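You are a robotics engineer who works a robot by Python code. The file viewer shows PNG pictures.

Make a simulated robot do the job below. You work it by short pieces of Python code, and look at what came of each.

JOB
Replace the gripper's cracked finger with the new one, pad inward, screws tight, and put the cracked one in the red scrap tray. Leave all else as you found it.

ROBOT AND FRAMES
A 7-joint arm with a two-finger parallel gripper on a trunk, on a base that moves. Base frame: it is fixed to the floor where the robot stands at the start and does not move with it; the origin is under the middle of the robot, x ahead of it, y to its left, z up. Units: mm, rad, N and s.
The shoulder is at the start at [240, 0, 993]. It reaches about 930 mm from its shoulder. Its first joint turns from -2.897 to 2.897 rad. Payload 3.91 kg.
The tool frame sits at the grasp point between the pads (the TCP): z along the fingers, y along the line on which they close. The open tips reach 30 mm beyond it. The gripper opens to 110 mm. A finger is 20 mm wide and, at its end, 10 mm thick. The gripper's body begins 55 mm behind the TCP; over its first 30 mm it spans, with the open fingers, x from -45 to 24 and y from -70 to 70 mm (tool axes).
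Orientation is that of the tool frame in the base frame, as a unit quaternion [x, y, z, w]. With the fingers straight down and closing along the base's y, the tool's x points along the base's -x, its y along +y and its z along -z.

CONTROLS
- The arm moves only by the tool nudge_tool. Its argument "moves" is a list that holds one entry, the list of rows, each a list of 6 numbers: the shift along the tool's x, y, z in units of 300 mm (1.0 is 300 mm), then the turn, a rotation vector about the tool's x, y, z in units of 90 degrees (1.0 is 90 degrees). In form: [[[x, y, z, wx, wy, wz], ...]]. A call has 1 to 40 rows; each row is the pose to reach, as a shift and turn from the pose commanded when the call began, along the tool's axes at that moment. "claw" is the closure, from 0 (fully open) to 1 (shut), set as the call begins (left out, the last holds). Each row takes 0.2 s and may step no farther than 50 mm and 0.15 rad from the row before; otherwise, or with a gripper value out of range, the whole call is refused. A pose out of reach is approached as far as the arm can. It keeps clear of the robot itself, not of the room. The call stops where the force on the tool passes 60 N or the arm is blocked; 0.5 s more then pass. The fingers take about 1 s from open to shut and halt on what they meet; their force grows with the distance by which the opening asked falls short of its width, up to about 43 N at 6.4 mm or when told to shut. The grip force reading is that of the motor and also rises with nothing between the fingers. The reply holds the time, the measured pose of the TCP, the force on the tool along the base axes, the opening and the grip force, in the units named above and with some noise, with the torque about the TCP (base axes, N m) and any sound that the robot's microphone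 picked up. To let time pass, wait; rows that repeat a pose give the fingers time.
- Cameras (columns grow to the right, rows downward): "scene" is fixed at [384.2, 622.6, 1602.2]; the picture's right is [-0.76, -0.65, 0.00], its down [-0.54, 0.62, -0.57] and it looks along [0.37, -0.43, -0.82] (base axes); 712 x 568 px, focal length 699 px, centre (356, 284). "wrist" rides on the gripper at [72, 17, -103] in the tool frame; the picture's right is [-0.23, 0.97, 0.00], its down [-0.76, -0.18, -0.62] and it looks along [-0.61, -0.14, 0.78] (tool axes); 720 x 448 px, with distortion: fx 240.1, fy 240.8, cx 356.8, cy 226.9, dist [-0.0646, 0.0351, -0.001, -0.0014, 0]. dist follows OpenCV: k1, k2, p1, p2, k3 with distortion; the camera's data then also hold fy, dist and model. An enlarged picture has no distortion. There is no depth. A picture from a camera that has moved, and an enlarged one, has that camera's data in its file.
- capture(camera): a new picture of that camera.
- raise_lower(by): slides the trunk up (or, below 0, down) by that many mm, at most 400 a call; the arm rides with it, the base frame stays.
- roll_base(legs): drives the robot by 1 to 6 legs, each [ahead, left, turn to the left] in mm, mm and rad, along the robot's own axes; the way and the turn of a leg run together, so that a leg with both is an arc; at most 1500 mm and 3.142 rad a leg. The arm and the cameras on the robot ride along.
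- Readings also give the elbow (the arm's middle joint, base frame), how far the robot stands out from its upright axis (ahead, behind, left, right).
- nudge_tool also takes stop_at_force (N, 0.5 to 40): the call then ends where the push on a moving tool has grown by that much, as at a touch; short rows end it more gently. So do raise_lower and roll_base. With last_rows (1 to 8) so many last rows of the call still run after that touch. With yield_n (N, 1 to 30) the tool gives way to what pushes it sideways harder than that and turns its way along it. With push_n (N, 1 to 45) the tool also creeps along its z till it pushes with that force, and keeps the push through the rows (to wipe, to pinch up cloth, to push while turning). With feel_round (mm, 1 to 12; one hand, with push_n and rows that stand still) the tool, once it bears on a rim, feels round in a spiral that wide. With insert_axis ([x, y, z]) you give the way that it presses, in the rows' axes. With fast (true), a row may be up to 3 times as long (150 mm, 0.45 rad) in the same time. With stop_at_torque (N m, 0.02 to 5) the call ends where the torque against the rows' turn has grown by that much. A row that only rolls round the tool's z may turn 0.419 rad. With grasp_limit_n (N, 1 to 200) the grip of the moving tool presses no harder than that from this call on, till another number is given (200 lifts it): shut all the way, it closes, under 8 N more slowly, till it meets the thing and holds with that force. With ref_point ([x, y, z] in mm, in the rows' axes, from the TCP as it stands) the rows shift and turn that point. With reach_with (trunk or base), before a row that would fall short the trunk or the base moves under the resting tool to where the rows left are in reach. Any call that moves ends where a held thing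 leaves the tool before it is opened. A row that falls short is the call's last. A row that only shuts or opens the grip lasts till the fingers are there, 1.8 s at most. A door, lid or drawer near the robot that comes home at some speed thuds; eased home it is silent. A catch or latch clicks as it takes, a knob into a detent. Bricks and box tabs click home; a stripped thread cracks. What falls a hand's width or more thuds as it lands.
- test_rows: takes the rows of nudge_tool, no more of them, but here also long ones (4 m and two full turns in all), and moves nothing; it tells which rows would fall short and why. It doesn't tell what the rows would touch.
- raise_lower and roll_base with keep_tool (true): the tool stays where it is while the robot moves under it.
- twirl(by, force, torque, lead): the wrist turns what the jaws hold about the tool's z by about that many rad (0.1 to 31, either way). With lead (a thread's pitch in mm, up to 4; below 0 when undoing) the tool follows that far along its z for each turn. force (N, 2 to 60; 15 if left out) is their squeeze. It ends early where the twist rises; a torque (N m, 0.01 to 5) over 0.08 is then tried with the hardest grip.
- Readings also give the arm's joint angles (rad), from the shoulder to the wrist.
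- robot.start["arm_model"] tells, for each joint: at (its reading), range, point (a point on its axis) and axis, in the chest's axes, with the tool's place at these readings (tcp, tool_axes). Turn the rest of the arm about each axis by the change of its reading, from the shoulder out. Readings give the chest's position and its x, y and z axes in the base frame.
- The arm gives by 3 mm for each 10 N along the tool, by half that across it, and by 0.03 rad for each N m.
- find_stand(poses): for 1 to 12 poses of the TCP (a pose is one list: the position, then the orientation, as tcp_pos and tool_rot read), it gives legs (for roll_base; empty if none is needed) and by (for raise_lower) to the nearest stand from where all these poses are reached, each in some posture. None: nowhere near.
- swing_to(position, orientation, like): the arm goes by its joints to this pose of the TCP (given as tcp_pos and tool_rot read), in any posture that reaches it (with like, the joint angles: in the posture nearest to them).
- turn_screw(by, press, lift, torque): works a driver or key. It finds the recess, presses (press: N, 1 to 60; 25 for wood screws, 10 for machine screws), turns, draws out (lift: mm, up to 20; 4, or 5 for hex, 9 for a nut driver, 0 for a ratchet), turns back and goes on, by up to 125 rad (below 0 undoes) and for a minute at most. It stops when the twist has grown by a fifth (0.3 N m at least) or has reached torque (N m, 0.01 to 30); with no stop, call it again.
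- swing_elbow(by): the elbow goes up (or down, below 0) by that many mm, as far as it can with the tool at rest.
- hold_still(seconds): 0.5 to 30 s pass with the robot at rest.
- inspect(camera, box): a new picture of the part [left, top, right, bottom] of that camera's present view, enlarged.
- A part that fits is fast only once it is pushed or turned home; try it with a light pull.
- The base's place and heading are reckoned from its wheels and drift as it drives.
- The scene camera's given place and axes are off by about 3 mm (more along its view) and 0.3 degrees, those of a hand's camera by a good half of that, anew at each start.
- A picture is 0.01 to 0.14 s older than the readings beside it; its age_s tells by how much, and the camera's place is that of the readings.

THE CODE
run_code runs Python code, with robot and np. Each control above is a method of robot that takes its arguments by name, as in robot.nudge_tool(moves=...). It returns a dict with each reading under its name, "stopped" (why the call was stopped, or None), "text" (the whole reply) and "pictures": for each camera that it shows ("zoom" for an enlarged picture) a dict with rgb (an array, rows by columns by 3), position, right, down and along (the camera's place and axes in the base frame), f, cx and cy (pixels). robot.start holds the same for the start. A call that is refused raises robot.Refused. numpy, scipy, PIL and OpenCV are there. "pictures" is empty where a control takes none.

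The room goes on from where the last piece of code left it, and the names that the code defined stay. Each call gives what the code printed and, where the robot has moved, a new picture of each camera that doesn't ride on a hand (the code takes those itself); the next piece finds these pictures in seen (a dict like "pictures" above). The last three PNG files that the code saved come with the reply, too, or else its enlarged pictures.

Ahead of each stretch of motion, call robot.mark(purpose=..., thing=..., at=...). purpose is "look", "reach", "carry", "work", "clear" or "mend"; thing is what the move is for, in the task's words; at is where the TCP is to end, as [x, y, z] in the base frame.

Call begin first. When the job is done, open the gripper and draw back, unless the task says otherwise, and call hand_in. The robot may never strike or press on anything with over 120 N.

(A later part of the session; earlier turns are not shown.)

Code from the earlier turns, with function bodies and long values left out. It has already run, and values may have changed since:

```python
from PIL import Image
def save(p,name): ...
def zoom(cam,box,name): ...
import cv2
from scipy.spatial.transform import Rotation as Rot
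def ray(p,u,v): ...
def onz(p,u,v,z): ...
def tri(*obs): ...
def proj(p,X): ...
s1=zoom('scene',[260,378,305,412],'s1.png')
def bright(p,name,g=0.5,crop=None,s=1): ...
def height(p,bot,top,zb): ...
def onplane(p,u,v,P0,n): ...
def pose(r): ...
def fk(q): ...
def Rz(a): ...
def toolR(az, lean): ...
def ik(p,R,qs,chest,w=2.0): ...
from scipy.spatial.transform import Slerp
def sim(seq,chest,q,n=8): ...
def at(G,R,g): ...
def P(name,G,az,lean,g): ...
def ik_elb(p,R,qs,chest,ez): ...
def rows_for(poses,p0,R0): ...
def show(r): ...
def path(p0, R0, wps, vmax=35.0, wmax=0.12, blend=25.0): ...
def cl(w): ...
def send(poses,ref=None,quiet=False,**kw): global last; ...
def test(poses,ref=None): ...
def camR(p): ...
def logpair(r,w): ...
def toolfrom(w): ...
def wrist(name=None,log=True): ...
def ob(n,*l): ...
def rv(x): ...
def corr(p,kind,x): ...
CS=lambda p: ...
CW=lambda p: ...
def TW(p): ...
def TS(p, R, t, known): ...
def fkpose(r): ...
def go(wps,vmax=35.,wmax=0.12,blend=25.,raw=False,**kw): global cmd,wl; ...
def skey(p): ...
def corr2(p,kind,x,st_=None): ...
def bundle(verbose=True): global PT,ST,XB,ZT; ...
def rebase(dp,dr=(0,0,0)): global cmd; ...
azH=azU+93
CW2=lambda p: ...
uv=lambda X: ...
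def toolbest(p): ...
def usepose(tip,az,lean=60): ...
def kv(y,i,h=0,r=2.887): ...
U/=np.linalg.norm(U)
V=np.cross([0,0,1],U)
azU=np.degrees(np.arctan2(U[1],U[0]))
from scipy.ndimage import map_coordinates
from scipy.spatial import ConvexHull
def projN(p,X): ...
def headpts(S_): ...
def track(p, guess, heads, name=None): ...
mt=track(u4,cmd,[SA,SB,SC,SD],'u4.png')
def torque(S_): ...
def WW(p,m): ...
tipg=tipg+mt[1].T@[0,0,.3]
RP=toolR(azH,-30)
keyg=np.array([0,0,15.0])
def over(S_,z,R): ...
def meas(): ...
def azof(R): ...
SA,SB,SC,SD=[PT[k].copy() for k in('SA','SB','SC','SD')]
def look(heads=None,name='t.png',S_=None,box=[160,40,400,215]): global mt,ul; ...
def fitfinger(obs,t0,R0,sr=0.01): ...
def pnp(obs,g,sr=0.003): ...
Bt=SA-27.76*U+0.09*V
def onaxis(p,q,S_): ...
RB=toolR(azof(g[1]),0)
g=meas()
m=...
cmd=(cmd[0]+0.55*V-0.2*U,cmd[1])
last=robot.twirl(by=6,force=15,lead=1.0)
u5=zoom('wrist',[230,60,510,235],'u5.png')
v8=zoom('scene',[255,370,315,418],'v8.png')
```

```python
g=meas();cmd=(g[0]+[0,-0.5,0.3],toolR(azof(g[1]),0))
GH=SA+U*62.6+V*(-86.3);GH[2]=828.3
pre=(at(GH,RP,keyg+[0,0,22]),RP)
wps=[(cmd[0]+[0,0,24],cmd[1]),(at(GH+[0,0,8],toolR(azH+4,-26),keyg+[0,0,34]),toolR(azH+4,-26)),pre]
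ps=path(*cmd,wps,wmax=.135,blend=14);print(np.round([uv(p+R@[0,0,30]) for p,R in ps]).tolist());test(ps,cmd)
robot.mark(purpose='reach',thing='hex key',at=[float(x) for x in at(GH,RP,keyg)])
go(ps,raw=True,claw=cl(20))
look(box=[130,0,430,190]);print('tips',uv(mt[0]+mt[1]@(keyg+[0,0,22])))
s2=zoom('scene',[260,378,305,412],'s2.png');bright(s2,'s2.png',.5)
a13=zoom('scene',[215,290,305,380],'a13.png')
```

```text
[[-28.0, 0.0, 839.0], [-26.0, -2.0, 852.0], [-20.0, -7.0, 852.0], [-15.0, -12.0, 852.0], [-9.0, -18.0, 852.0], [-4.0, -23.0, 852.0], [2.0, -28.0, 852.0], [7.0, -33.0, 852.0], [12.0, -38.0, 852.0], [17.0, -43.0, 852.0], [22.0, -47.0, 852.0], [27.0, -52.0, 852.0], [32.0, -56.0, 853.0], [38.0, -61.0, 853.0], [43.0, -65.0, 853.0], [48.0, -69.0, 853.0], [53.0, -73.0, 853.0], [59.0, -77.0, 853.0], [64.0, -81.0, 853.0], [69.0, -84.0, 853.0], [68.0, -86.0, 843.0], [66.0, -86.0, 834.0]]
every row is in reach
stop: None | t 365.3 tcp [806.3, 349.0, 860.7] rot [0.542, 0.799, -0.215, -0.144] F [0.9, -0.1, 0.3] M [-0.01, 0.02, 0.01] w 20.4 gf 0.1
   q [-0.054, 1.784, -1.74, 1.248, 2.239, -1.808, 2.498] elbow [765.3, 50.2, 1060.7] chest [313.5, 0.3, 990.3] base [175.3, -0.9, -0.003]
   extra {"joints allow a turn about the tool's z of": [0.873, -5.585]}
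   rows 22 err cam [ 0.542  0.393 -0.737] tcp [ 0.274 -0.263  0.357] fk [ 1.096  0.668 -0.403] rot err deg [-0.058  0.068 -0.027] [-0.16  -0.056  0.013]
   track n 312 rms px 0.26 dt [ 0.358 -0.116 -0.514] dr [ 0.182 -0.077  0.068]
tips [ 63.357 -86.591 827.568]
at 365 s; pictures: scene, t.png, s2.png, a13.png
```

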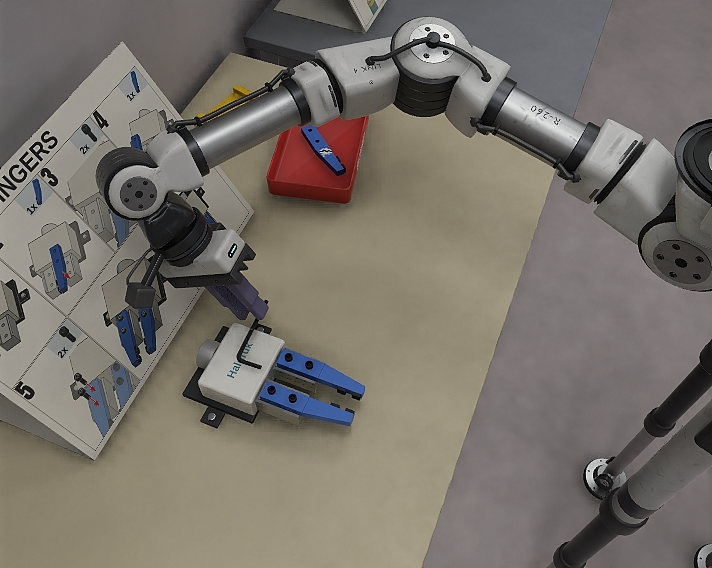

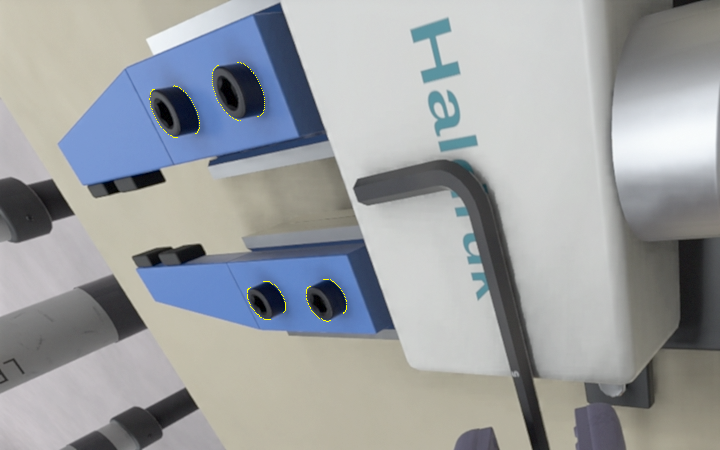

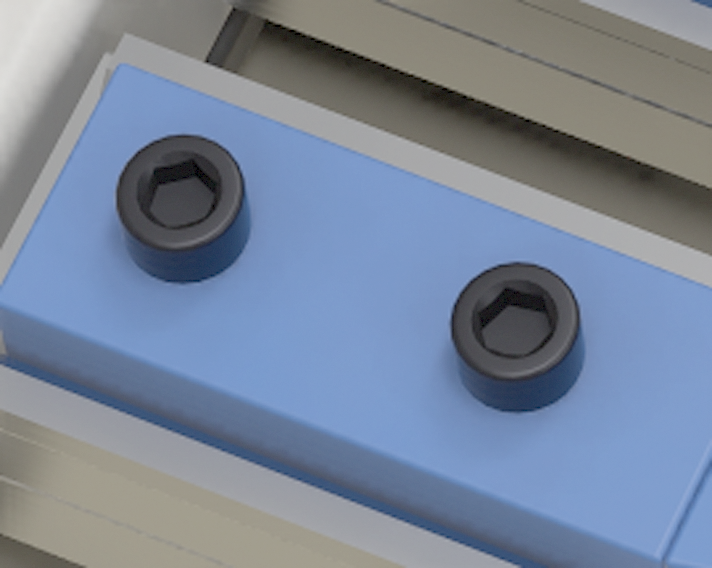

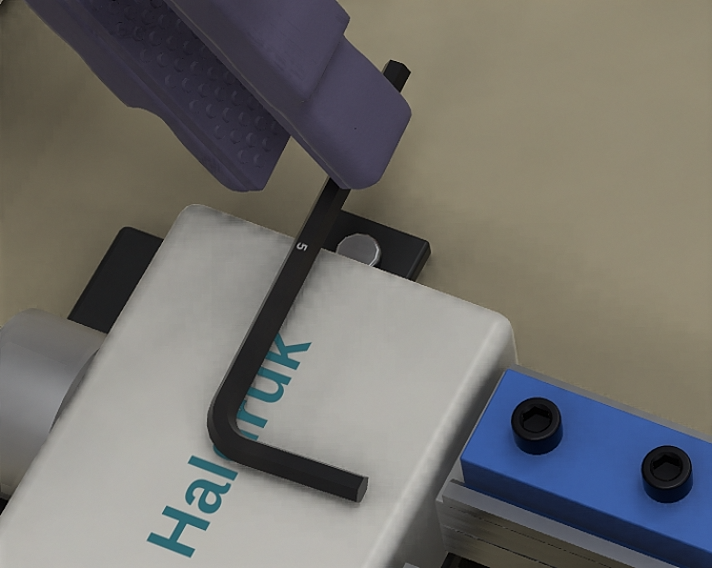

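```python
def rect(p,S_,z,half=5.5,n=440):
    g=np.linspace(-half,half,n);a,b=np.meshgrid(g,-g)
    X=S_+a.reshape(-1,1)*U+b.reshape(-1,1)*V;X[:,2]=z
    q=projN(CS(p),X).astype(np.float32)-.5
    return cv2.remap((255*np.clip(p['rgb']/110.,0,1)**.6).astype(np.uint8),q[:,0].reshape(n,n),q[:,1].reshape(n,n),cv2.INTER_CUBIC)
im=np.vstack([np.hstack([rect(p,SA,832.4),rect(p,SB,832.4)]) for p in (s1,s2)])
Image.fromarray(im).save('hex.png')
print(uv(onz(CS(a13),301.5,246.5,830.8)),uv(onz(CS(a13),398,63,830.8)),uv(onz(CS(a13),362.5,489,828.3)))
print(uv(tri((CS(a13),301.5,246.5),(WW(ul,mt),514.5,373.5))[0]))
```

```text
[ 60.927 -66.92  830.8  ] [  62.396 -113.841  830.8  ] [ 26.07  -23.565 828.3  ]
[ 61.052 -66.817 830.299]
at 365 s; pictures: hex.png
```

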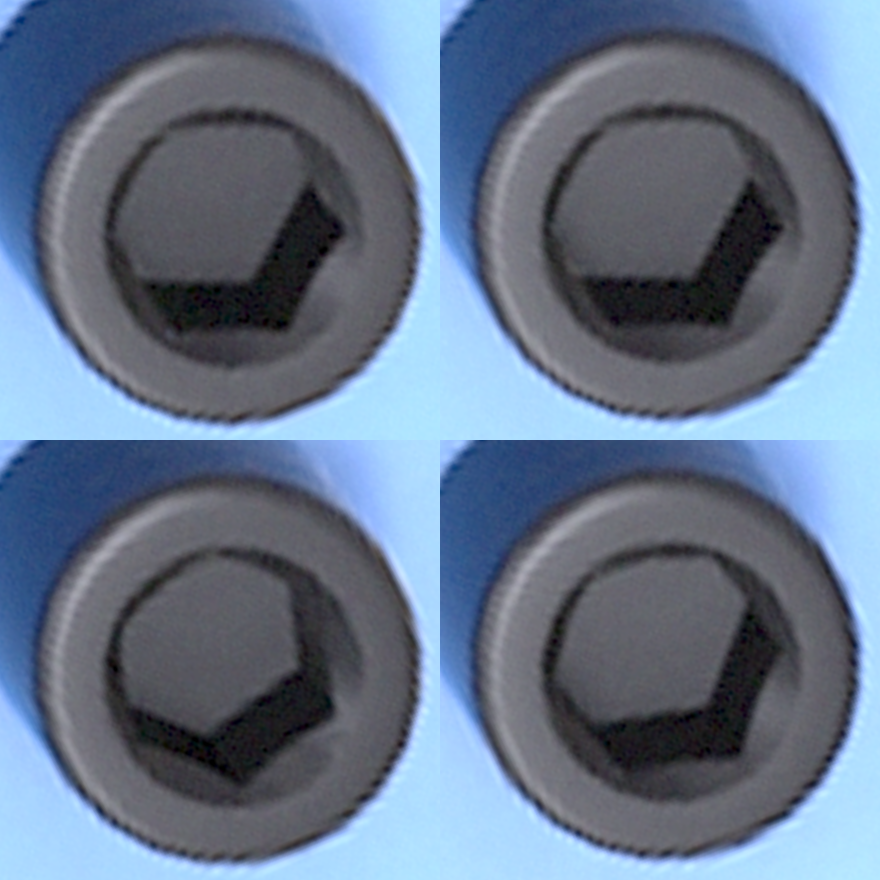

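```python
cmd=(cmd[0]+0.8*(mt[0]-cmd[0]),cmd[1])
GH=SA+U*61.6+V*(-85.8);GH[2]=828.2
RP2=toolR(azU+91.9,-30);tg=(at(GH,RP2,keyg),RP2)
go([tg],vmax=12)
look(box=[130,0,430,190],name=None);k=mt[1].T@(GH-mt[0]);print('key in tool',k)
tg=(cmd[0]+0.8*k[1]*RP2[:,1],RP2)
go([tg]*4,raw=True,claw=1.0,grasp_limit_n=200)
assert 3<last['gripper_width']<5.5
hv=usepose(SB+[0,0,4],azU+189.3)
Rm=toolR(azH+3,-22);mid=(at(GH+[0,0,35],Rm,keyg),Rm)
ps=path(*cmd,[mid,usepose(SB+[0,0,13],azU+189.3),hv],wmax=.13,blend=12)
print(np.round([uv(p+R@tipg) for p,R in ps]).tolist());test(ps,cmd)
robot.mark(purpose='carry',thing='hex key',at=[float(x) for x in hv[0]])
go(ps,raw=True)
look(S_=SB,box=[100,0,460,225])
u5=zoom('wrist',[226,57,326,127],'u5.png');bright(u5,'u5.png',.6)
u6=zoom('scene',[255,370,315,418],'u6.png');bright(u6,'u6.png',.6)
```

```text
stop: None | t 366.6 tcp [794.5, 344.9, 843.2] rot [0.549, 0.794, -0.215, -0.146] F [-0.2, -0.4, -0.1] M [0.01, 0.0, 0.01] w 20.4 gf 0.0
   q [-0.028, 1.775, -1.763, 1.321, 2.243, -1.749, 2.534] elbow [767.3, 43.2, 1058.9] chest [313.5, 0.3, 991.0] base [175.3, -0.9, -0.003]
   extra {"joints allow a turn about the tool's z of": [0.698, -5.585]}
   rows 4 err cam [-0.373  0.709  0.434] tcp [-0.251 -0.311  2.01 ] fk [-0.128  0.466  0.068] rot err deg [-0.199  0.057 -0.021] [-0.274  0.041  0.088]
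   track n 310 rms px 0.25 dt [-0.16  -0.116 -0.906] dr [ 0.25  -0.06   0.054]
key in tool [-0.288  0.461 15.067]
stop: None | t 367.9 tcp [794.9, 344.6, 841.7] rot [0.549, 0.794, -0.215, -0.147] F [0.2, -0.1, 3.3] M [0.01, 0.01, 0.0] w 4.1 gf 42.9
   q [-0.031, 1.773, -1.763, 1.314, 2.243, -1.751, 2.532] elbow [767.3, 45.3, 1058.1] chest [313.4, 0.2, 991.0] base [175.3, -0.9, -0.003]
   extra {'mean force': [-0.5, -0.59, 2.26], "joints allow a turn about the tool's z of": [0.698, -5.585]}
   rows 4 err cam [-0.694  0.73  -0.442] tcp [-0.15  -0.723  0.694] fk [0.397 1.133 0.184] rot err deg [-0.204  0.105  0.07 ] [-0.211  0.132  0.063]
[[26.0, -24.0, 836.0], [24.0, -25.0, 852.0], [19.0, -24.0, 860.0], [13.0, -21.0, 862.0], [8.0, -19.0, 864.0], [3.0, -18.0, 865.0], [-2.0, -16.0, 865.0], [-6.0, -15.0, 866.0], [-10.0, -14.0, 865.0], [-14.0, -13.0, 865.0], [-17.0, -12.0, 864.0], [-20.0, -11.0, 862.0], [-23.0, -10.0, 861.0], [-25.0, -9.0, 859.0], [-26.0, -8.0, 856.0], [-27.0, -6.0, 854.0], [-28.0, -4.0, 851.0], [-28.0, -2.0, 848.0], [-28.0, -0.0, 844.0], [-28.0, -0.0, 837.0]]
every row is in reach
stop: None | t 372.4 tcp [738.1, 412.9, 877.1] rot [-0.212, 0.84, 0.485, -0.12] F [-0.4, 0.7, 0.0] M [0.0, 0.01, 0.0] w 4.1 gf 42.9
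   q [0.342, 1.223, -1.333, 1.88, 1.911, -1.028, 0.883] elbow [744.3, -81.5, 875.2] chest [313.5, 0.4, 990.9] base [175.3, -0.9, -0.003]
   extra {"joints allow a turn about the tool's z of": [2.618, -3.84]}
   rows 20 err cam [-0.65  -0.74  -1.118] tcp [ 0.229 -0.249  0.033] fk [-0.092  0.291  0.242] rot err deg [-0.087 -0.13   0.116] [ 0.06  -0.23   0.141]
   track n 278 rms px 0.50 dt [-0.821 -1.08   0.677] dr [-0.321 -0.121  0.107]
   tip off [-0.744 -2.067  3.914] az-azU 189.42876462449965
at 372 s; pictures: scene, t.png, u5.png, u6.png
```

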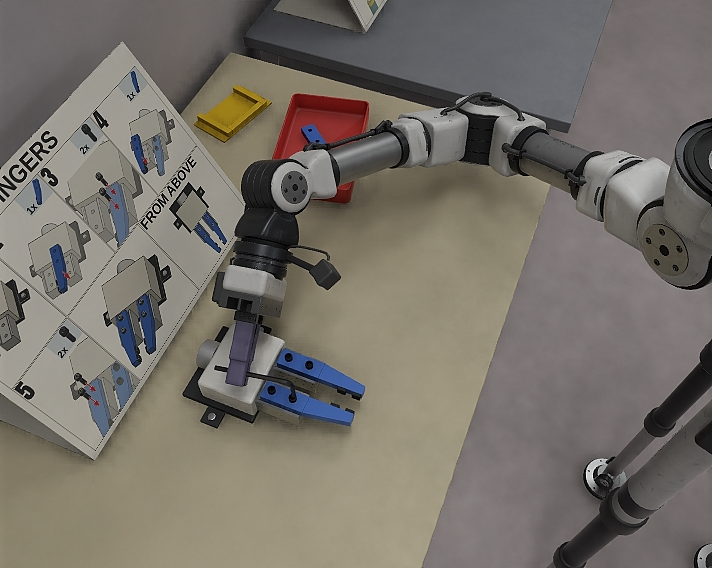

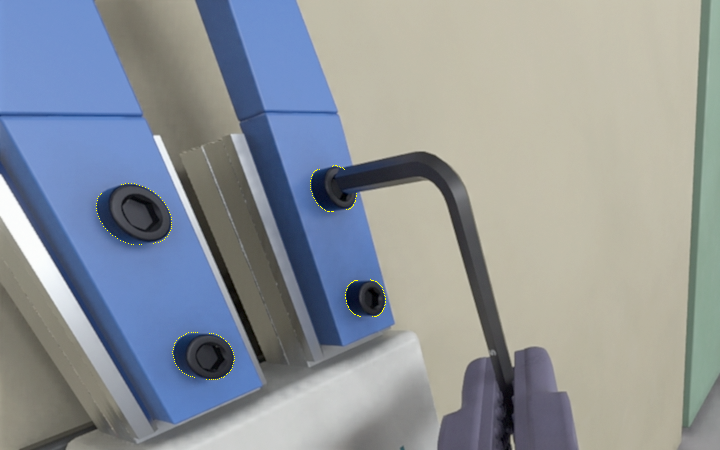

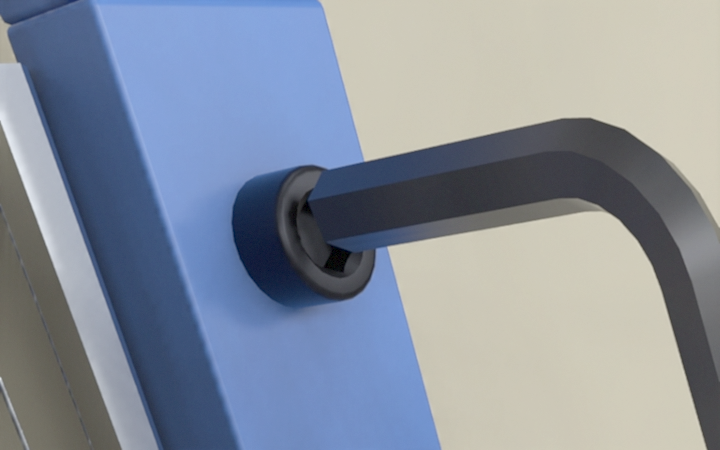

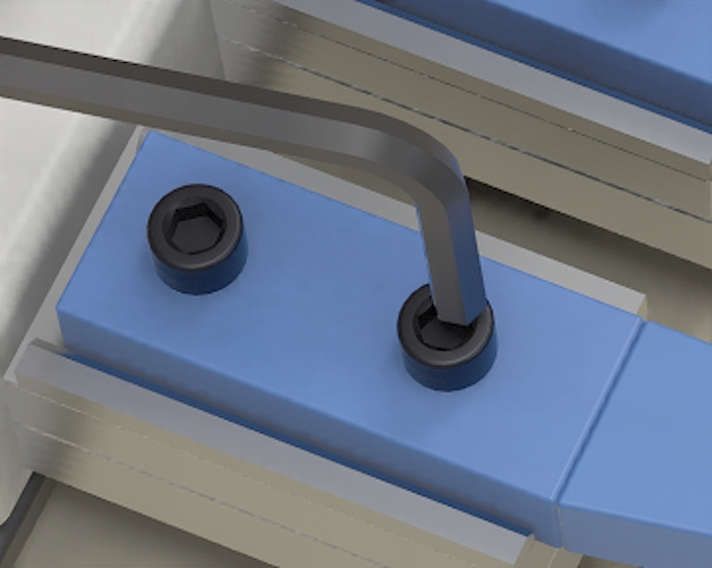

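```python
tipg=tipg-mt[1].T@[0,0,.28]
X,e=tri((WW(u5,mt),338,211),(CS(u6),458,300));print(X-SB,e,mt[0]+mt[1]@tipg-SB)
off=0.5*((X-SB)+(mt[0]+mt[1]@tipg-SB))
cmd=(usepose(SB+off*[.85,.85,1],azU+189.3)[0],cmd[1])
ps=[usepose(SB+[0,0,h],azU+189.3) for h in (2.8,1.3)]
robot.mark(purpose='work',thing='front screw',at=[float(x) for x in usepose(SB+[0,0,-4],azU+189.3)[0]])
go(ps,raw=True)
look(S_=SB,box=[100,0,460,225],name=None)
u5=zoom('wrist',[226,57,326,127],'u5.png');bright(u5,'u5.png',.6)
u6=zoom('scene',[255,370,315,418],'u6.png');bright(u6,'u6.png',.6)
```

```text
[-0.612 -1.759  3.503] [0.2330669051026161, 0.2330669051026082] [-0.744 -2.067  3.634]
stop: None | t 373.2 tcp [738.4, 415.0, 875.6] rot [-0.21, 0.841, 0.484, -0.121] F [-0.5, 0.6, -0.3] M [0.01, -0.01, -0.03] w 4.1 gf 42.8
   q [0.335, 1.222, -1.335, 1.873, 1.908, -1.028, 0.88] elbow [747.8, -80.0, 877.2] chest [313.5, 0.3, 990.8] base [175.3, -0.9, -0.003]
   extra {"joints allow a turn about the tool's z of": [2.618, -3.84]}
   rows 2 err cam [-0.204  1.516 -0.747] tcp [0.528 1.851 0.953] fk [0.15  2.631 0.414] rot err deg [-0.233 -0.168  0.17 ] [-0.144 -0.061 -0.006]
   track n 276 rms px 0.50 dt [-0.226 -0.874  0.286] dr [-0.199 -0.126  0.171]
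   tip off [0.188 0.26  1.551] az-azU 189.38175205120712
at 373 s; pictures: scene, u5.png, u6.png
```

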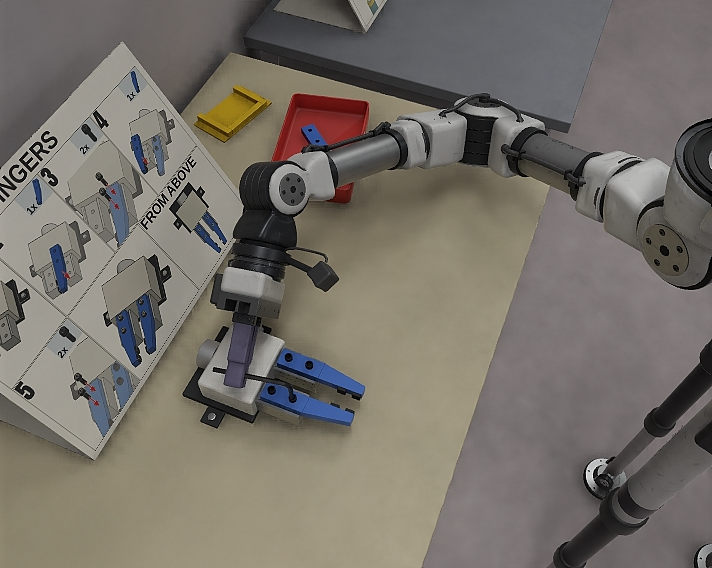

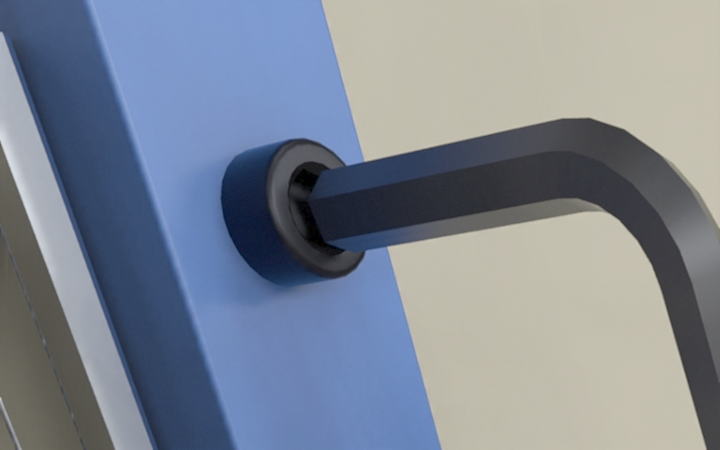

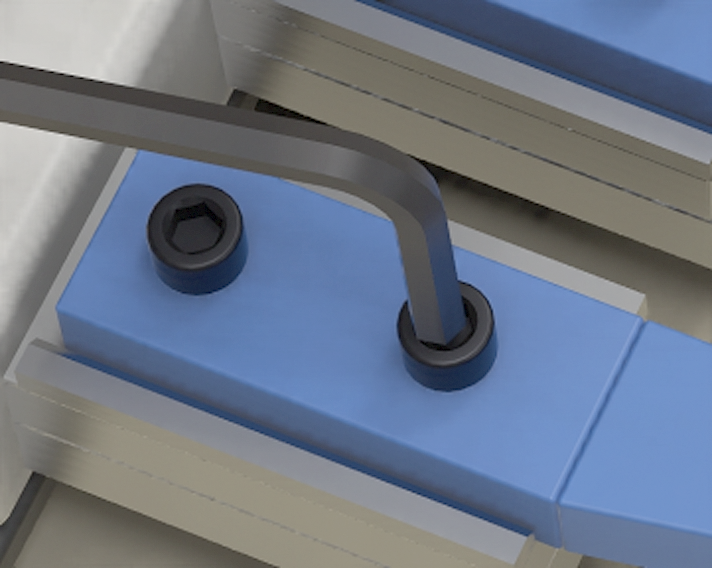

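```python
X,e=tri((WW(u5,mt),338,211),(CS(u6),436,319));print(X-SB,e)
rebase([0.4,0.55,0.2])
ps=[usepose(SB+[0,0,h],azU+189.3) for h in (0.7,-1.2,-3.2,-4.8)]
go(ps,raw=True);torque(SB)
look(S_=SB,box=[100,0,460,225],name=None)
u5=zoom('wrist',[226,57,326,127],'u5.png');bright(u5,'u5.png',.6)
u6=zoom('scene',[255,370,315,418],'u6.png');bright(u6,'u6.png',.6)
```

```text
[0.359 0.568 1.452] [0.27131942949008103, 0.2713194294898615]
stop: None | t 374.3 tcp [737.5, 413.1, 869.2] rot [-0.208, 0.84, 0.486, -0.121] F [2.7, 2.4, 3.2] M [0.06, 0.13, -0.14] w 4.3 gf 43.1
   q [0.342, 1.208, -1.342, 1.874, 1.901, -1.023, 0.876] elbow [744.1, -81.1, 870.9] chest [313.4, 0.4, 990.8] base [175.3, -0.9, -0.003]
   extra {"joints allow a turn about the tool's z of": [2.793, -3.84]}
   rows 4 err cam [ 0.414 -0.734  0.518] tcp [-0.372 -0.049  0.653] fk [1.049 1.854 1.036] rot err deg [-0.081  0.082 -0.107] [ 0.077  0.112 -0.202]
   torque about screw [ 0.034  0.017 -0.04 ] F [2.7 2.4 3.4]
   track n 271 rms px 0.50 dt [-0.089  0.347  0.498] dr [-0.265 -0.08   0.141]
   tip off [-0.085 -0.218 -3.614] az-azU 189.14531198085322
at 374 s; pictures: scene, u5.png, u6.png
```

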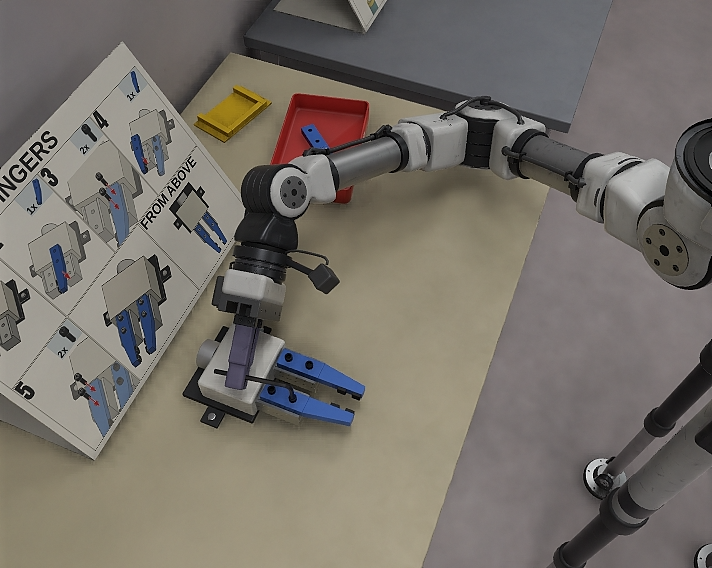

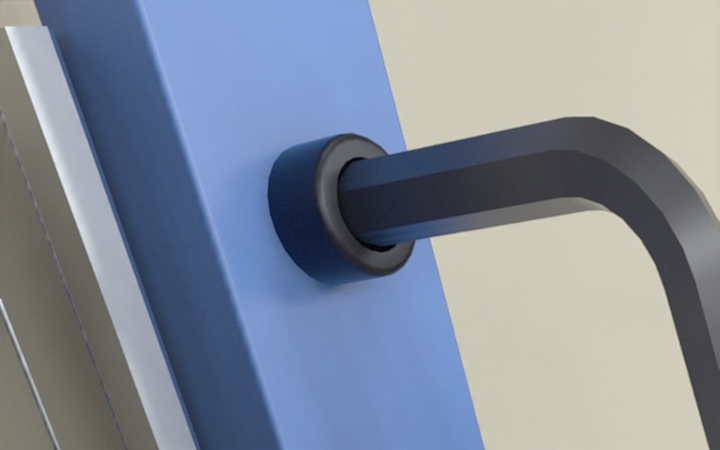

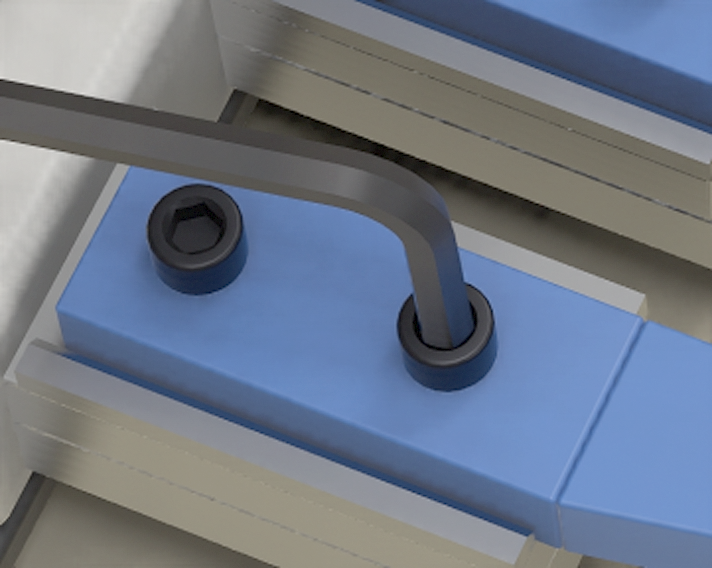

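```python
rebase([-0.35,-0.45,0])
robot.mark(purpose='work',thing='front screw',at=[float(x) for x in usepose(SB+[0,0,-4.8],azU+170)[0]])
aa=189.3
for d in (5,4,4,4,4,4):
    aa-=d
    go([usepose(SB+[0,0,-4.9],azU+aa)],raw=True);T=torque(SB);print(aa)
    if last['stopped'] or abs(T[2])>0.4 or last['elbow'][2]<855: break
look(S_=SB,box=[100,0,460,225],name=None)
u5=zoom('wrist',[226,57,326,127],'u5.png');bright(u5,'u5.png',.6)
u6=zoom('scene',[255,370,315,418],'u6.png');bright(u6,'u6.png',.6)
```

```text
stop: None | t 374.9 tcp [738.8, 408.5, 869.9] rot [-0.172, 0.847, 0.492, -0.102] F [2.2, 1.1, 3.3] M [0.02, 0.15, -0.07] w 4.0 gf 42.6
   q [0.387, 1.227, -1.375, 1.934, 1.848, -0.946, 0.972] elbow [741.1, -97.2, 874.9] chest [312.7, -1.3, 989.0] base [175.3, -0.9, -0.003]
   extra {"joints allow a turn about the tool's z of": [2.618, -4.014]}
   rows 1 err cam [-0.146  0.2    0.963] tcp [-0.417  0.87   1.453] fk [-0.217  0.574  0.098] rot err deg [0.249 0.307 0.071] [0.237 0.321 0.021]
   torque about screw [ 0.026  0.009 -0.03 ] F [2.2 1.1 3.5]
184.3
stop: None | t 375.6 tcp [741.3, 404.2, 869.8] rot [-0.145, 0.852, 0.496, -0.084] F [1.2, 2.3, 2.9] M [0.08, 0.06, 0.06] w 4.0 gf 43.1
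   q [0.419, 1.234, -1.393, 1.981, 1.784, -0.897, 1.058] elbow [739.3, -107.7, 877.9] chest [312.7, -1.1, 989.1] base [175.3, -0.9, -0.001]
   extra {"joints allow a turn about the tool's z of": [2.618, -4.014]}
   rows 1 err cam [-0.251  0.709  0.801] tcp [1.357 1.057 1.353] fk [0.188 1.127 0.667] rot err deg [0.262 0.221 0.327] [0.396 0.095 0.239]
   torque about screw [ 0.023 -0.1    0.201] F [1.2 2.3 3.1]
180.3
stop: None | t 376.3 tcp [740.6, 401.7, 870.1] rot [-0.117, 0.857, 0.497, -0.066] F [0.3, 5.3, 4.8] M [0.12, 0.05, 0.07] w 4.1 gf 43.0
   q [0.449, 1.25, -1.414, 2.032, 1.703, -0.852, 1.164] elbow [739.7, -118.0, 881.2] chest [312.7, -1.1, 989.2] base [175.3, -0.8, -0.001]
   extra {"joints allow a turn about the tool's z of": [2.618, -4.189]}
   rows 1 err cam [-0.016  0.038  1.564] tcp [0.245 3.084 1.653] fk [-0.091  1.133  0.937] rot err deg [ 0.118 -0.19   0.447] [ 0.238 -0.124  0.389]
   torque about screw [-0.044 -0.265  0.414] F [0.3 5.3 5. ]
176.3
   track n 283 rms px 0.50 dt [-0.56  -0.268 -0.122] dr [-0.17  -0.033  0.077]
   tip off [-0.278  0.737 -3.628] az-azU 176.71751037024106
at 376 s; pictures: scene, u5.png, u6.png
```

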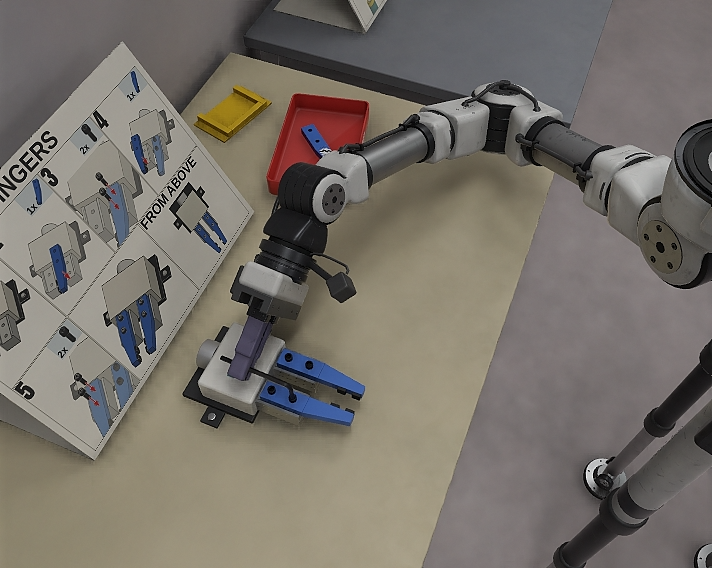

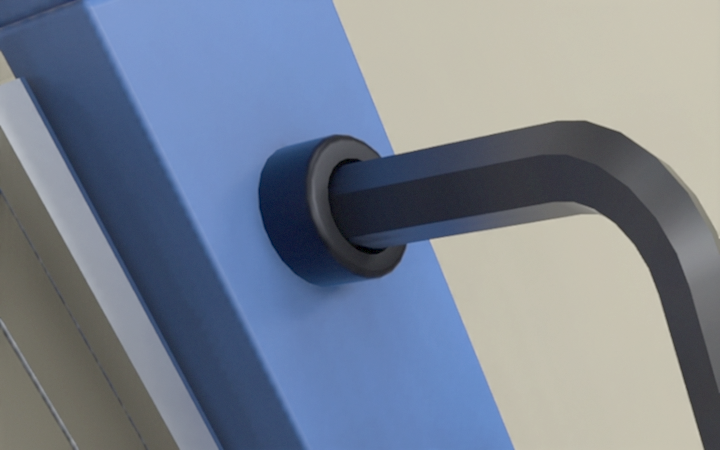

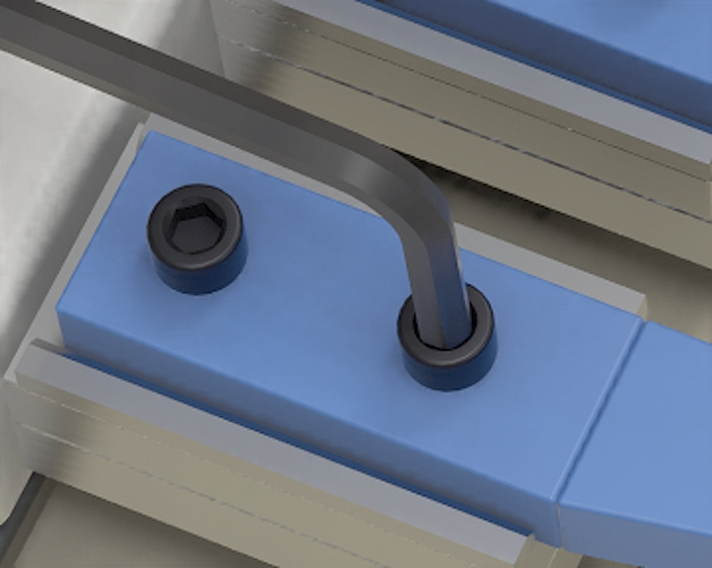

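```python
go([usepose(SB+[0,0,-4.9],azU+a) for a in (174,171.8)],raw=True);T=torque(SB)
look(S_=SB,box=[100,0,460,225],name=None)
u5=zoom('wrist',[226,57,326,127],'u5.png');bright(u5,'u5.png',.6)
u6=zoom('scene',[255,370,315,418],'u6.png');bright(u6,'u6.png',.6)
```

```text
stop: None | t 377.0 tcp [741.3, 394.9, 870.2] rot [-0.085, 0.859, 0.503, -0.045] F [2.3, 4.6, 3.6] M [0.12, -0.13, 0.06] w 4.1 gf 42.6
   q [0.482, 1.258, -1.436, 2.086, 1.602, -0.803, 1.29] elbow [736.7, -127.8, 885.4] chest [312.6, -1.2, 989.1] base [175.3, -0.9, -0.003]
   extra {"joints allow a turn about the tool's z of": [2.618, -4.189]}
   rows 2 err cam [-0.494  1.67   0.624] tcp [0.861 1.396 1.753] fk [0.356 1.413 1.129] rot err deg [ 0.485 -0.341  0.525] [ 0.734 -0.338  0.476]
   torque about screw [-0.052 -0.295  0.364] F [2.3 4.6 3.8]
   track n 285 rms px 0.50 dt [-0.724 -0.083  0.466] dr [-0.158  0.011  0.065]
   tip off [-0.321  1.13  -3.606] az-azU 172.2981183374397
at 377 s; pictures: scene, u5.png, u6.png
```

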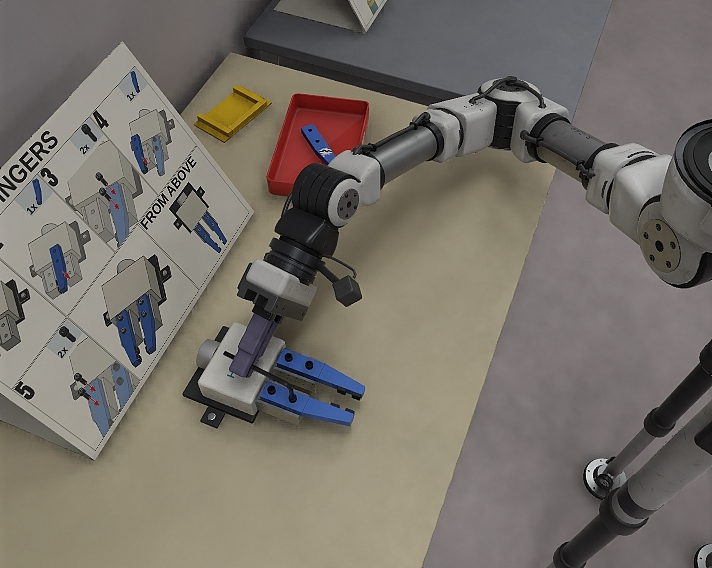

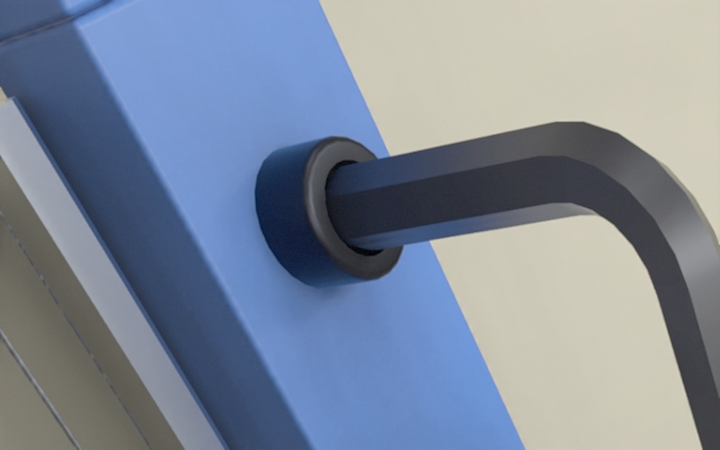

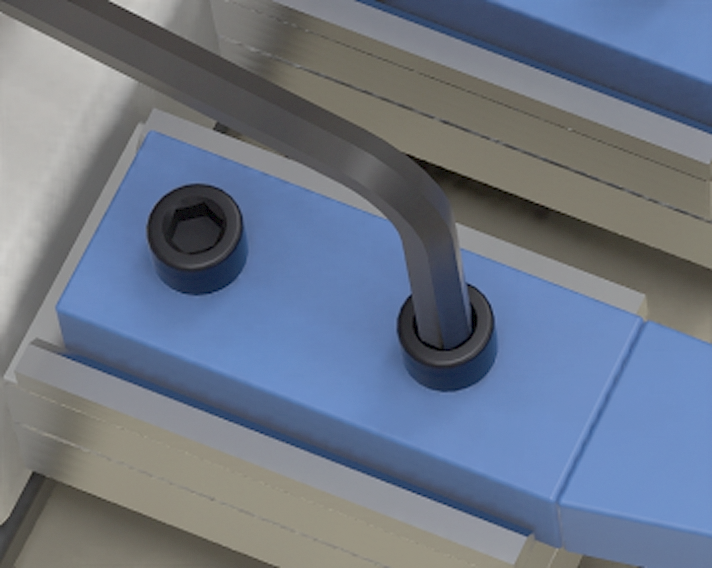

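```python
aa=171.8
for k in range(2):
    go([usepose(SB+[0,0,-4.9],azU+aa-d) for d in (3.5,7)],raw=True);aa-=7;T=torque(SB);print(aa)
    if last['stopped'] or abs(T[2])>0.6 or abs(T[2])<0.28 or last['elbow'][2]<855: break
print(last['text'])
look(S_=SB,box=[100,0,460,225],name=None)
u5=zoom('wrist',[226,57,326,127],'u5.png');bright(u5,'u5.png',.6)
u6=zoom('scene',[255,370,315,418],'u6.png');bright(u6,'u6.png',.6)
```

```text
stop: None | t 377.8 tcp [739.7, 388.7, 870.4] rot [-0.032, 0.863, 0.505, -0.013] F [3.2, 4.2, 3.7] M [0.09, -0.18, 0.17] w 4.1 gf 43.2
   q [0.522, 1.295, -1.477, 2.169, 1.415, -0.744, 1.534] elbow [732.1, -143.7, 895.7] chest [312.6, -1.2, 989.2] base [175.3, -0.9, -0.003]
   extra {"joints allow a turn about the tool's z of": [1.571, -4.538]}
   rows 2 err cam [-0.003  2.113  1.236] tcp [-0.073  3.119  1.953] fk [0.004 2.099 0.884] rot err deg [ 0.479 -0.356  0.334] [ 0.686 -0.522  0.365]
   torque about screw [-0.092 -0.311  0.46 ] F [3.2 4.2 3.9]
164.8
stop: None | t 378.5 tcp [737.8, 381.8, 870.3] rot [0.021, 0.864, 0.504, 0.017] F [3.3, 6.4, 5.0] M [0.13, -0.26, 0.09] w 4.1 gf 43.2
   q [0.548, 1.292, -1.494, 2.243, 1.203, -0.761, 1.777] elbow [726.1, -151.6, 894.6] chest [312.7, -0.5, 991.8] base [175.3, -0.9, -0.001]
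   extra {"joints allow a turn about the tool's z of": [1.571, -6.283]}
   rows 2 err cam [1.18  2.678 1.798] tcp [-0.346  4.002  1.853] fk [1.188 2.934 2.291] rot err deg [ 0.311 -0.431  0.435] [ 0.498 -0.499  0.389]
   torque about screw [-0.179 -0.461  0.533] F [3.3 6.4 5.2]
157.8
t: 378.5
tcp_pos: [737.8, 381.8, 870.3]
tool_rot: [0.021, 0.864, 0.504, 0.017]
force: [3.3, 6.4, 5.0]
moment: [0.13, -0.26, 0.09]
gripper_width: 4.1
grip_force: 43.2
joint angles: [0.548, 1.292, -1.494, 2.243, 1.203, -0.761, 1.777]
elbow: [726.1, -151.6, 894.6]
joints allow a turn about the tool's z of: [1.571, -6.283]
trunk travel left (down, up): [-506.0, 176.0]
robot x, y, heading: [175.3, -0.9, -0.001]
stands out: [631.0, 340.0, 414.0, 340.0]
chest position: [312.7, -0.5, 991.8]
chest axes: [[1.0, 0.0009, 0.0003], [-0.0009, 1.0, -0.0001], [-0.0003, 0.0001, 1.0]]
   track n 285 rms px 0.50 dt [-0.507 -1.12  -0.384] dr [-0.079  0.015  0.11 ]
   tip off [ 0.075  1.88  -3.854] az-azU 158.21033893556347
at 379 s; pictures: scene, u5.png, u6.png
```

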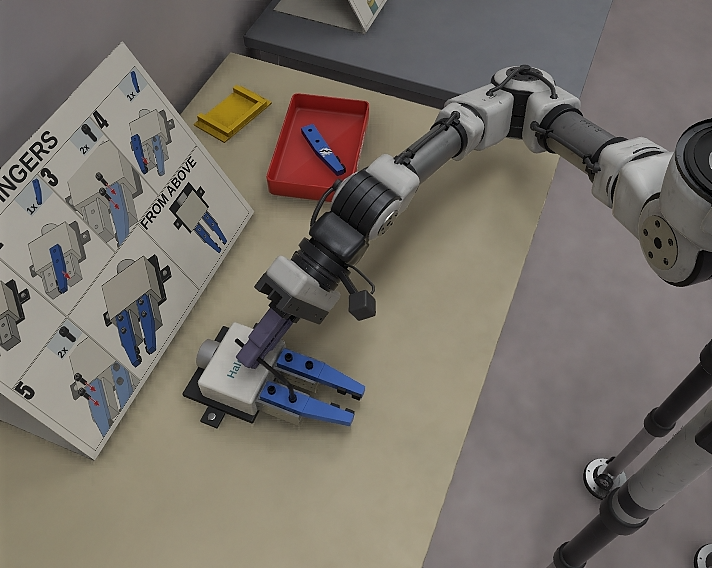

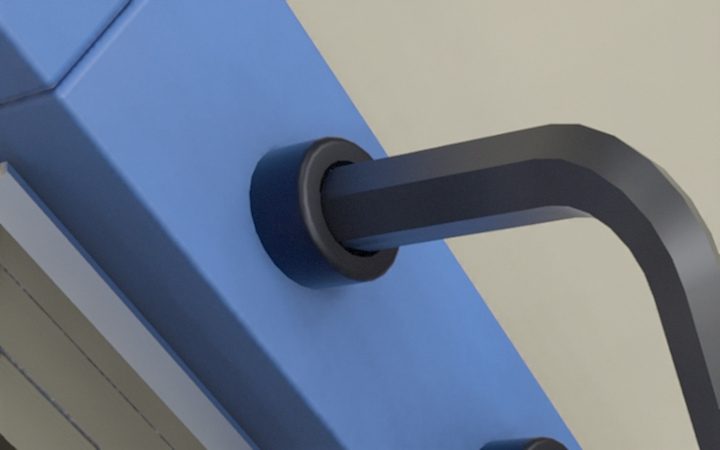

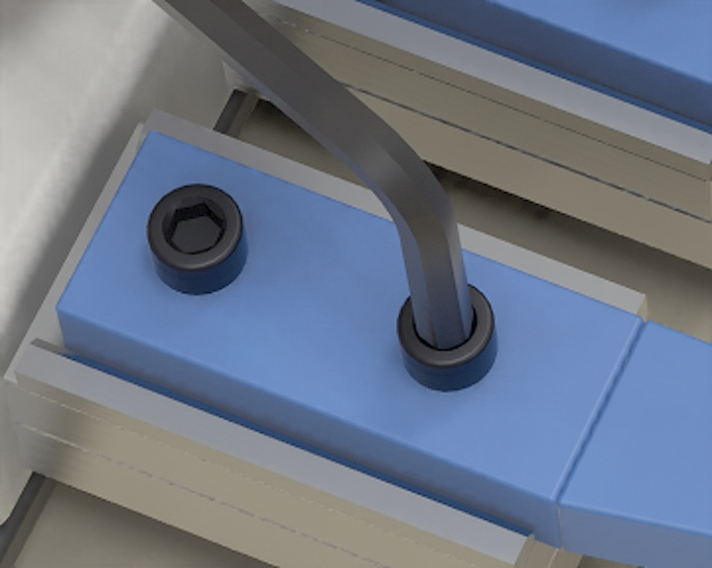

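```python
def headshift(p,S_):
    q=CS(p);img=p['rgb'].astype(float)[...,2]
    X=headpts(S_);uvp=projN(q,X);h=ConvexHull(uvp).vertices;X,uvp=X[h],uvp[h]
    c=uvp.mean(0);dz=projN(q,X+[0,0,1])-uvp;out=[]
    a=np.roll(uvp,-1,0)-uvp;b=uvp-np.roll(uvp,1,0);tg=a/np.linalg.norm(a,axis=1)[:,None]+b/np.linalg.norm(b,axis=1)[:,None];n=np.c_[tg[:,1],-tg[:,0]];n/=np.linalg.norm(n,axis=1)[:,None]
    s=np.arange(-10,10.01,.1)
    for u_,n_ in zip(uvp,n):
        L=u_+s[:,None]*n_;B=map_coordinates(img,[L[:,1]-.5,L[:,0]-.5],order=1);g=np.gradient(B);j=np.argmax(np.convolve(g,np.ones(21),'same'));w=g[max(0,j-30):j+31];out.append((s[max(0,j-30):j+31]@w)/w.sum())
    return np.array(out),n,dz
for nm,S_ in (('A',SA),('B',SB)):
    o1,n,dz=headshift(s1,S_);o2,_,_=headshift(s2,S_)
    A_=np.c_[(n*dz).sum(1),n[:,0],np.ones(len(n))];x=np.linalg.lstsq(A_,o2-o1,rcond=None)[0];print(nm,'dz mm',x,'deg',x[0]*360,np.std(o2-o1-A_@x))
```

```text
A dz mm [-0.023  0.102  0.033] deg -8.13793700430075 0.3117739810530333
B dz mm [-0.032 -0.015  0.039] deg -11.660534262323829 0.31899043638361774
at 379 s; pictures: none, as the robot has not moved
```

```python
rebase([0.2,0.3,0])
for k in range(2):
    go([usepose(SB+[0,0,-4.8],azU+aa-d) for d in (3.3,6.5)],raw=True);aa-=6.5;T=torque(SB);print(aa)
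    if last['stopped'] or abs(T[2])>0.66 or abs(T[2])<0.45 or last['elbow'][2]<860: break
look(S_=SB,box=[100,0,460,225],name=None)
u5=zoom('wrist',[226,57,326,127],'u5.png');bright(u5,'u5.png',.6)
u6=zoom('scene',[255,370,315,418],'u6.png');bright(u6,'u6.png',.6)
```

```text
stop: None | t 379.2 tcp [736.3, 374.6, 870.8] rot [0.069, 0.861, 0.502, 0.048] F [3.4, 7.8, 4.2] M [0.09, -0.25, -0.01] w 4.1 gf 43.0
   q [0.559, 1.25, -1.489, 2.314, 1.005, -0.846, 1.974] elbow [721.5, -154.5, 879.5] chest [312.9, -0.4, 991.7] base [175.3, -0.9, -0.001]
   extra {"joints allow a turn about the tool's z of": [1.571, -6.283]}
   rows 2 err cam [0.428 0.727 0.145] tcp [0.504 3.802 2.253] fk [1.419 2.772 2.565] rot err deg [ 0.424 -0.767  0.413] [ 0.414 -0.849  0.338]
   torque about screw [-0.296 -0.389  0.535] F [3.4 7.8 4.4]
151.3
stop: None | t 380.1 tcp [734.4, 368.0, 871.1] rot [0.117, 0.855, 0.5, 0.074] F [4.2, 7.3, 4.8] M [0.13, -0.29, 0.08] w 4.1 gf 43.2
   q [0.559, 1.222, -1.494, 2.374, 0.846, -0.937, 2.143] elbow [723.8, -151.3, 868.2] chest [312.9, -0.6, 991.5] base [175.3, -0.9, -0.003]
   extra {"joints allow a turn about the tool's z of": [1.396, -6.283]}
   rows 2 err cam [1.956 2.369 0.812] tcp [1.731 3.89  2.553] fk [1.361 2.879 2.075] rot err deg [ 0.438 -0.787  0.633] [ 0.534 -0.724  0.545]
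   torque about screw [-0.285 -0.424  0.625] F [4.2 7.3 5. ]
144.8
   track n 284 rms px 0.51 dt [-1.437 -0.742 -0.297] dr [-0.015  0.005  0.092]
   tip off [ 0.575  2.043 -3.911] az-azU 145.385513499754
at 380 s; pictures: scene, u5.png, u6.png
```

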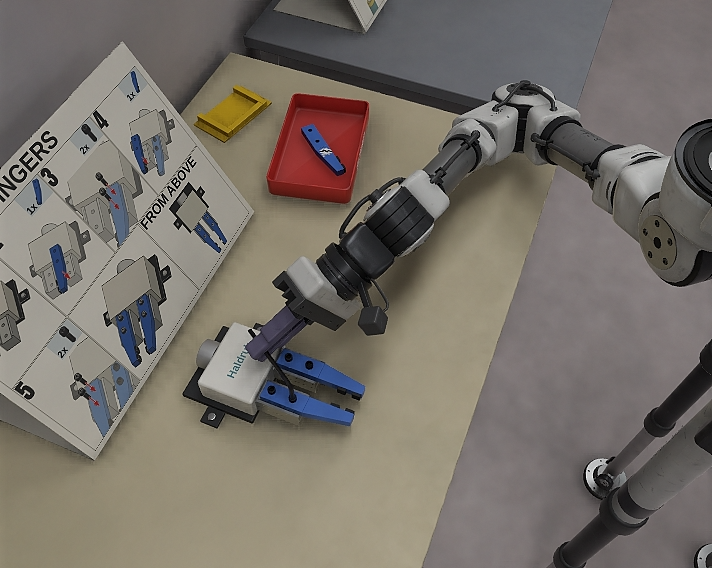

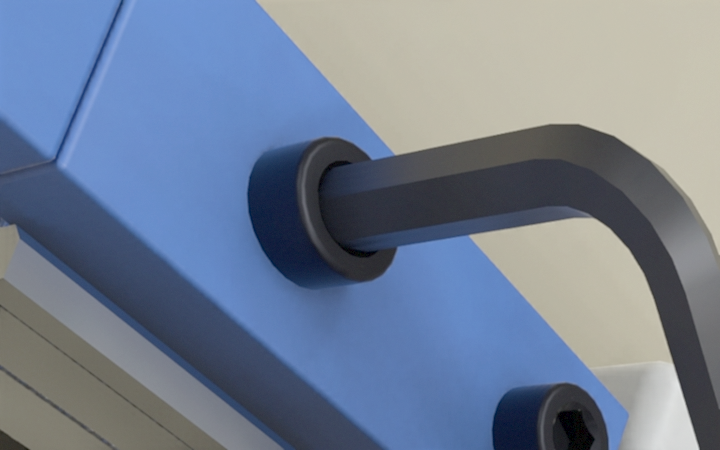

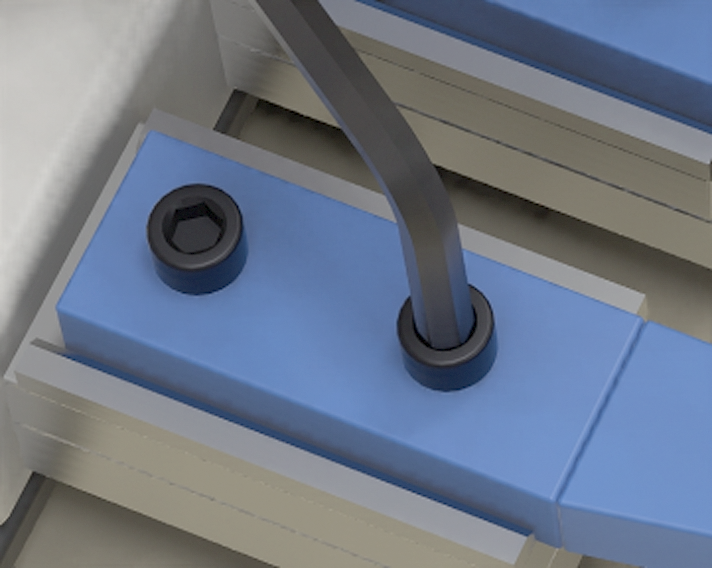

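```python
o=np.array([0.9,1.5,0])
ps=[usepose(SB+o+[0,0,h],azU+a) for h,a in ((-4,149.5),(-2,150),(1.5,150),(6,150.5))]
robot.mark(purpose='work',thing='front screw',at=[float(x) for x in ps[-1][0]])
go(ps,raw=True);torque(SB)
assert not last['stopped'] and np.linalg.norm(last['force'])<2.5 and last['elbow'][2]>852
s3=zoom('scene',[260,378,305,412],'s3.png')
rebase([0.2,0.3,0])
hv=usepose(SA+[-0.8,0.8,4],azU+215.5)
robot.mark(purpose='carry',thing='hex key',at=[float(x) for x in hv[0]])
go([usepose(SA+[-0.8,0.8,9],azU+214),hv],vmax=14,wmax=0.11,blend=4)
look(S_=SA,box=[100,0,460,225],name=None)
u5=zoom('wrist',[226,57,326,127],'u5.png');bright(u5,'u5.png',.6)
u6=zoom('scene',[245,360,305,410],'u6.png');bright(u6,'u6.png',.6)
s3=robot.inspect(camera='scene',box=[260,378,305,412])['pictures']['zoom']
Image.fromarray(np.hstack([rect(s2,SB,832.4),rect(s3,SB,832.4)])).save('hex.png')
o1,n,dz=headshift(s1,SB);o2,_,_=headshift(s3,SB);A_=np.c_[(n*dz).sum(1),n[:,0],np.ones(len(n))];print('B dz',np.linalg.lstsq(A_,o2-o1,rcond=None)[0])
```

```text
stop: None | t 381.4 tcp [736.9, 372.8, 881.2] rot [0.081, 0.863, 0.497, 0.046] F [-0.3, -0.2, 0.2] M [0.02, 0.0, 0.0] w 4.0 gf 43.2
   q [0.546, 1.274, -1.463, 2.321, 1.018, -0.874, 2.021] elbow [727.2, -148.8, 887.9] chest [312.9, -0.6, 991.4] base [175.3, -0.9, -0.003]
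   extra {"joints allow a turn about the tool's z of": [1.396, -6.283]}
   rows 4 err cam [-1.74   0.655  0.643] tcp [0.547 1.344 1.853] fk [-0.57   1.582  1.139] rot err deg [-0.188 -0.104  0.063] [-0.117  0.087  0.058]
   torque about screw [ 0.021 -0.039 -0.019] F [-0.3 -0.2  0.4]
stop: None | t 384.3 tcp [748.8, 450.2, 879.1] rot [-0.395, 0.77, 0.445, -0.23] F [-0.2, 0.2, -1.0] M [0.0, 0.01, 0.01] w 4.0 gf 42.8
   q [0.04, 1.283, -1.244, 1.417, 2.199, -1.426, 0.4] elbow [762.9, 17.5, 898.3] chest [313.7, -0.4, 990.2] base [175.3, -0.9, -0.003]
   extra {"joints allow a turn about the tool's z of": [2.967, -3.491]}
   rows 13 err cam [-1.611  1.02   0.73 ] tcp [-0.311  1.491  1.647] fk [0.7   1.042 1.405] rot err deg [-0.04   0.016  0.26 ] [-0.049  0.192  0.148]
   track n 211 rms px 0.26 dt [ 0.523 -0.888 -0.418] dr [-0.316 -0.261  0.286]
   tip off [-0.749  0.503  4.918] az-azU 215.70387396252966
B dz [-0.027  0.031  0.077]
at 384 s; pictures: scene, u5.png, u6.png, hex.png
```

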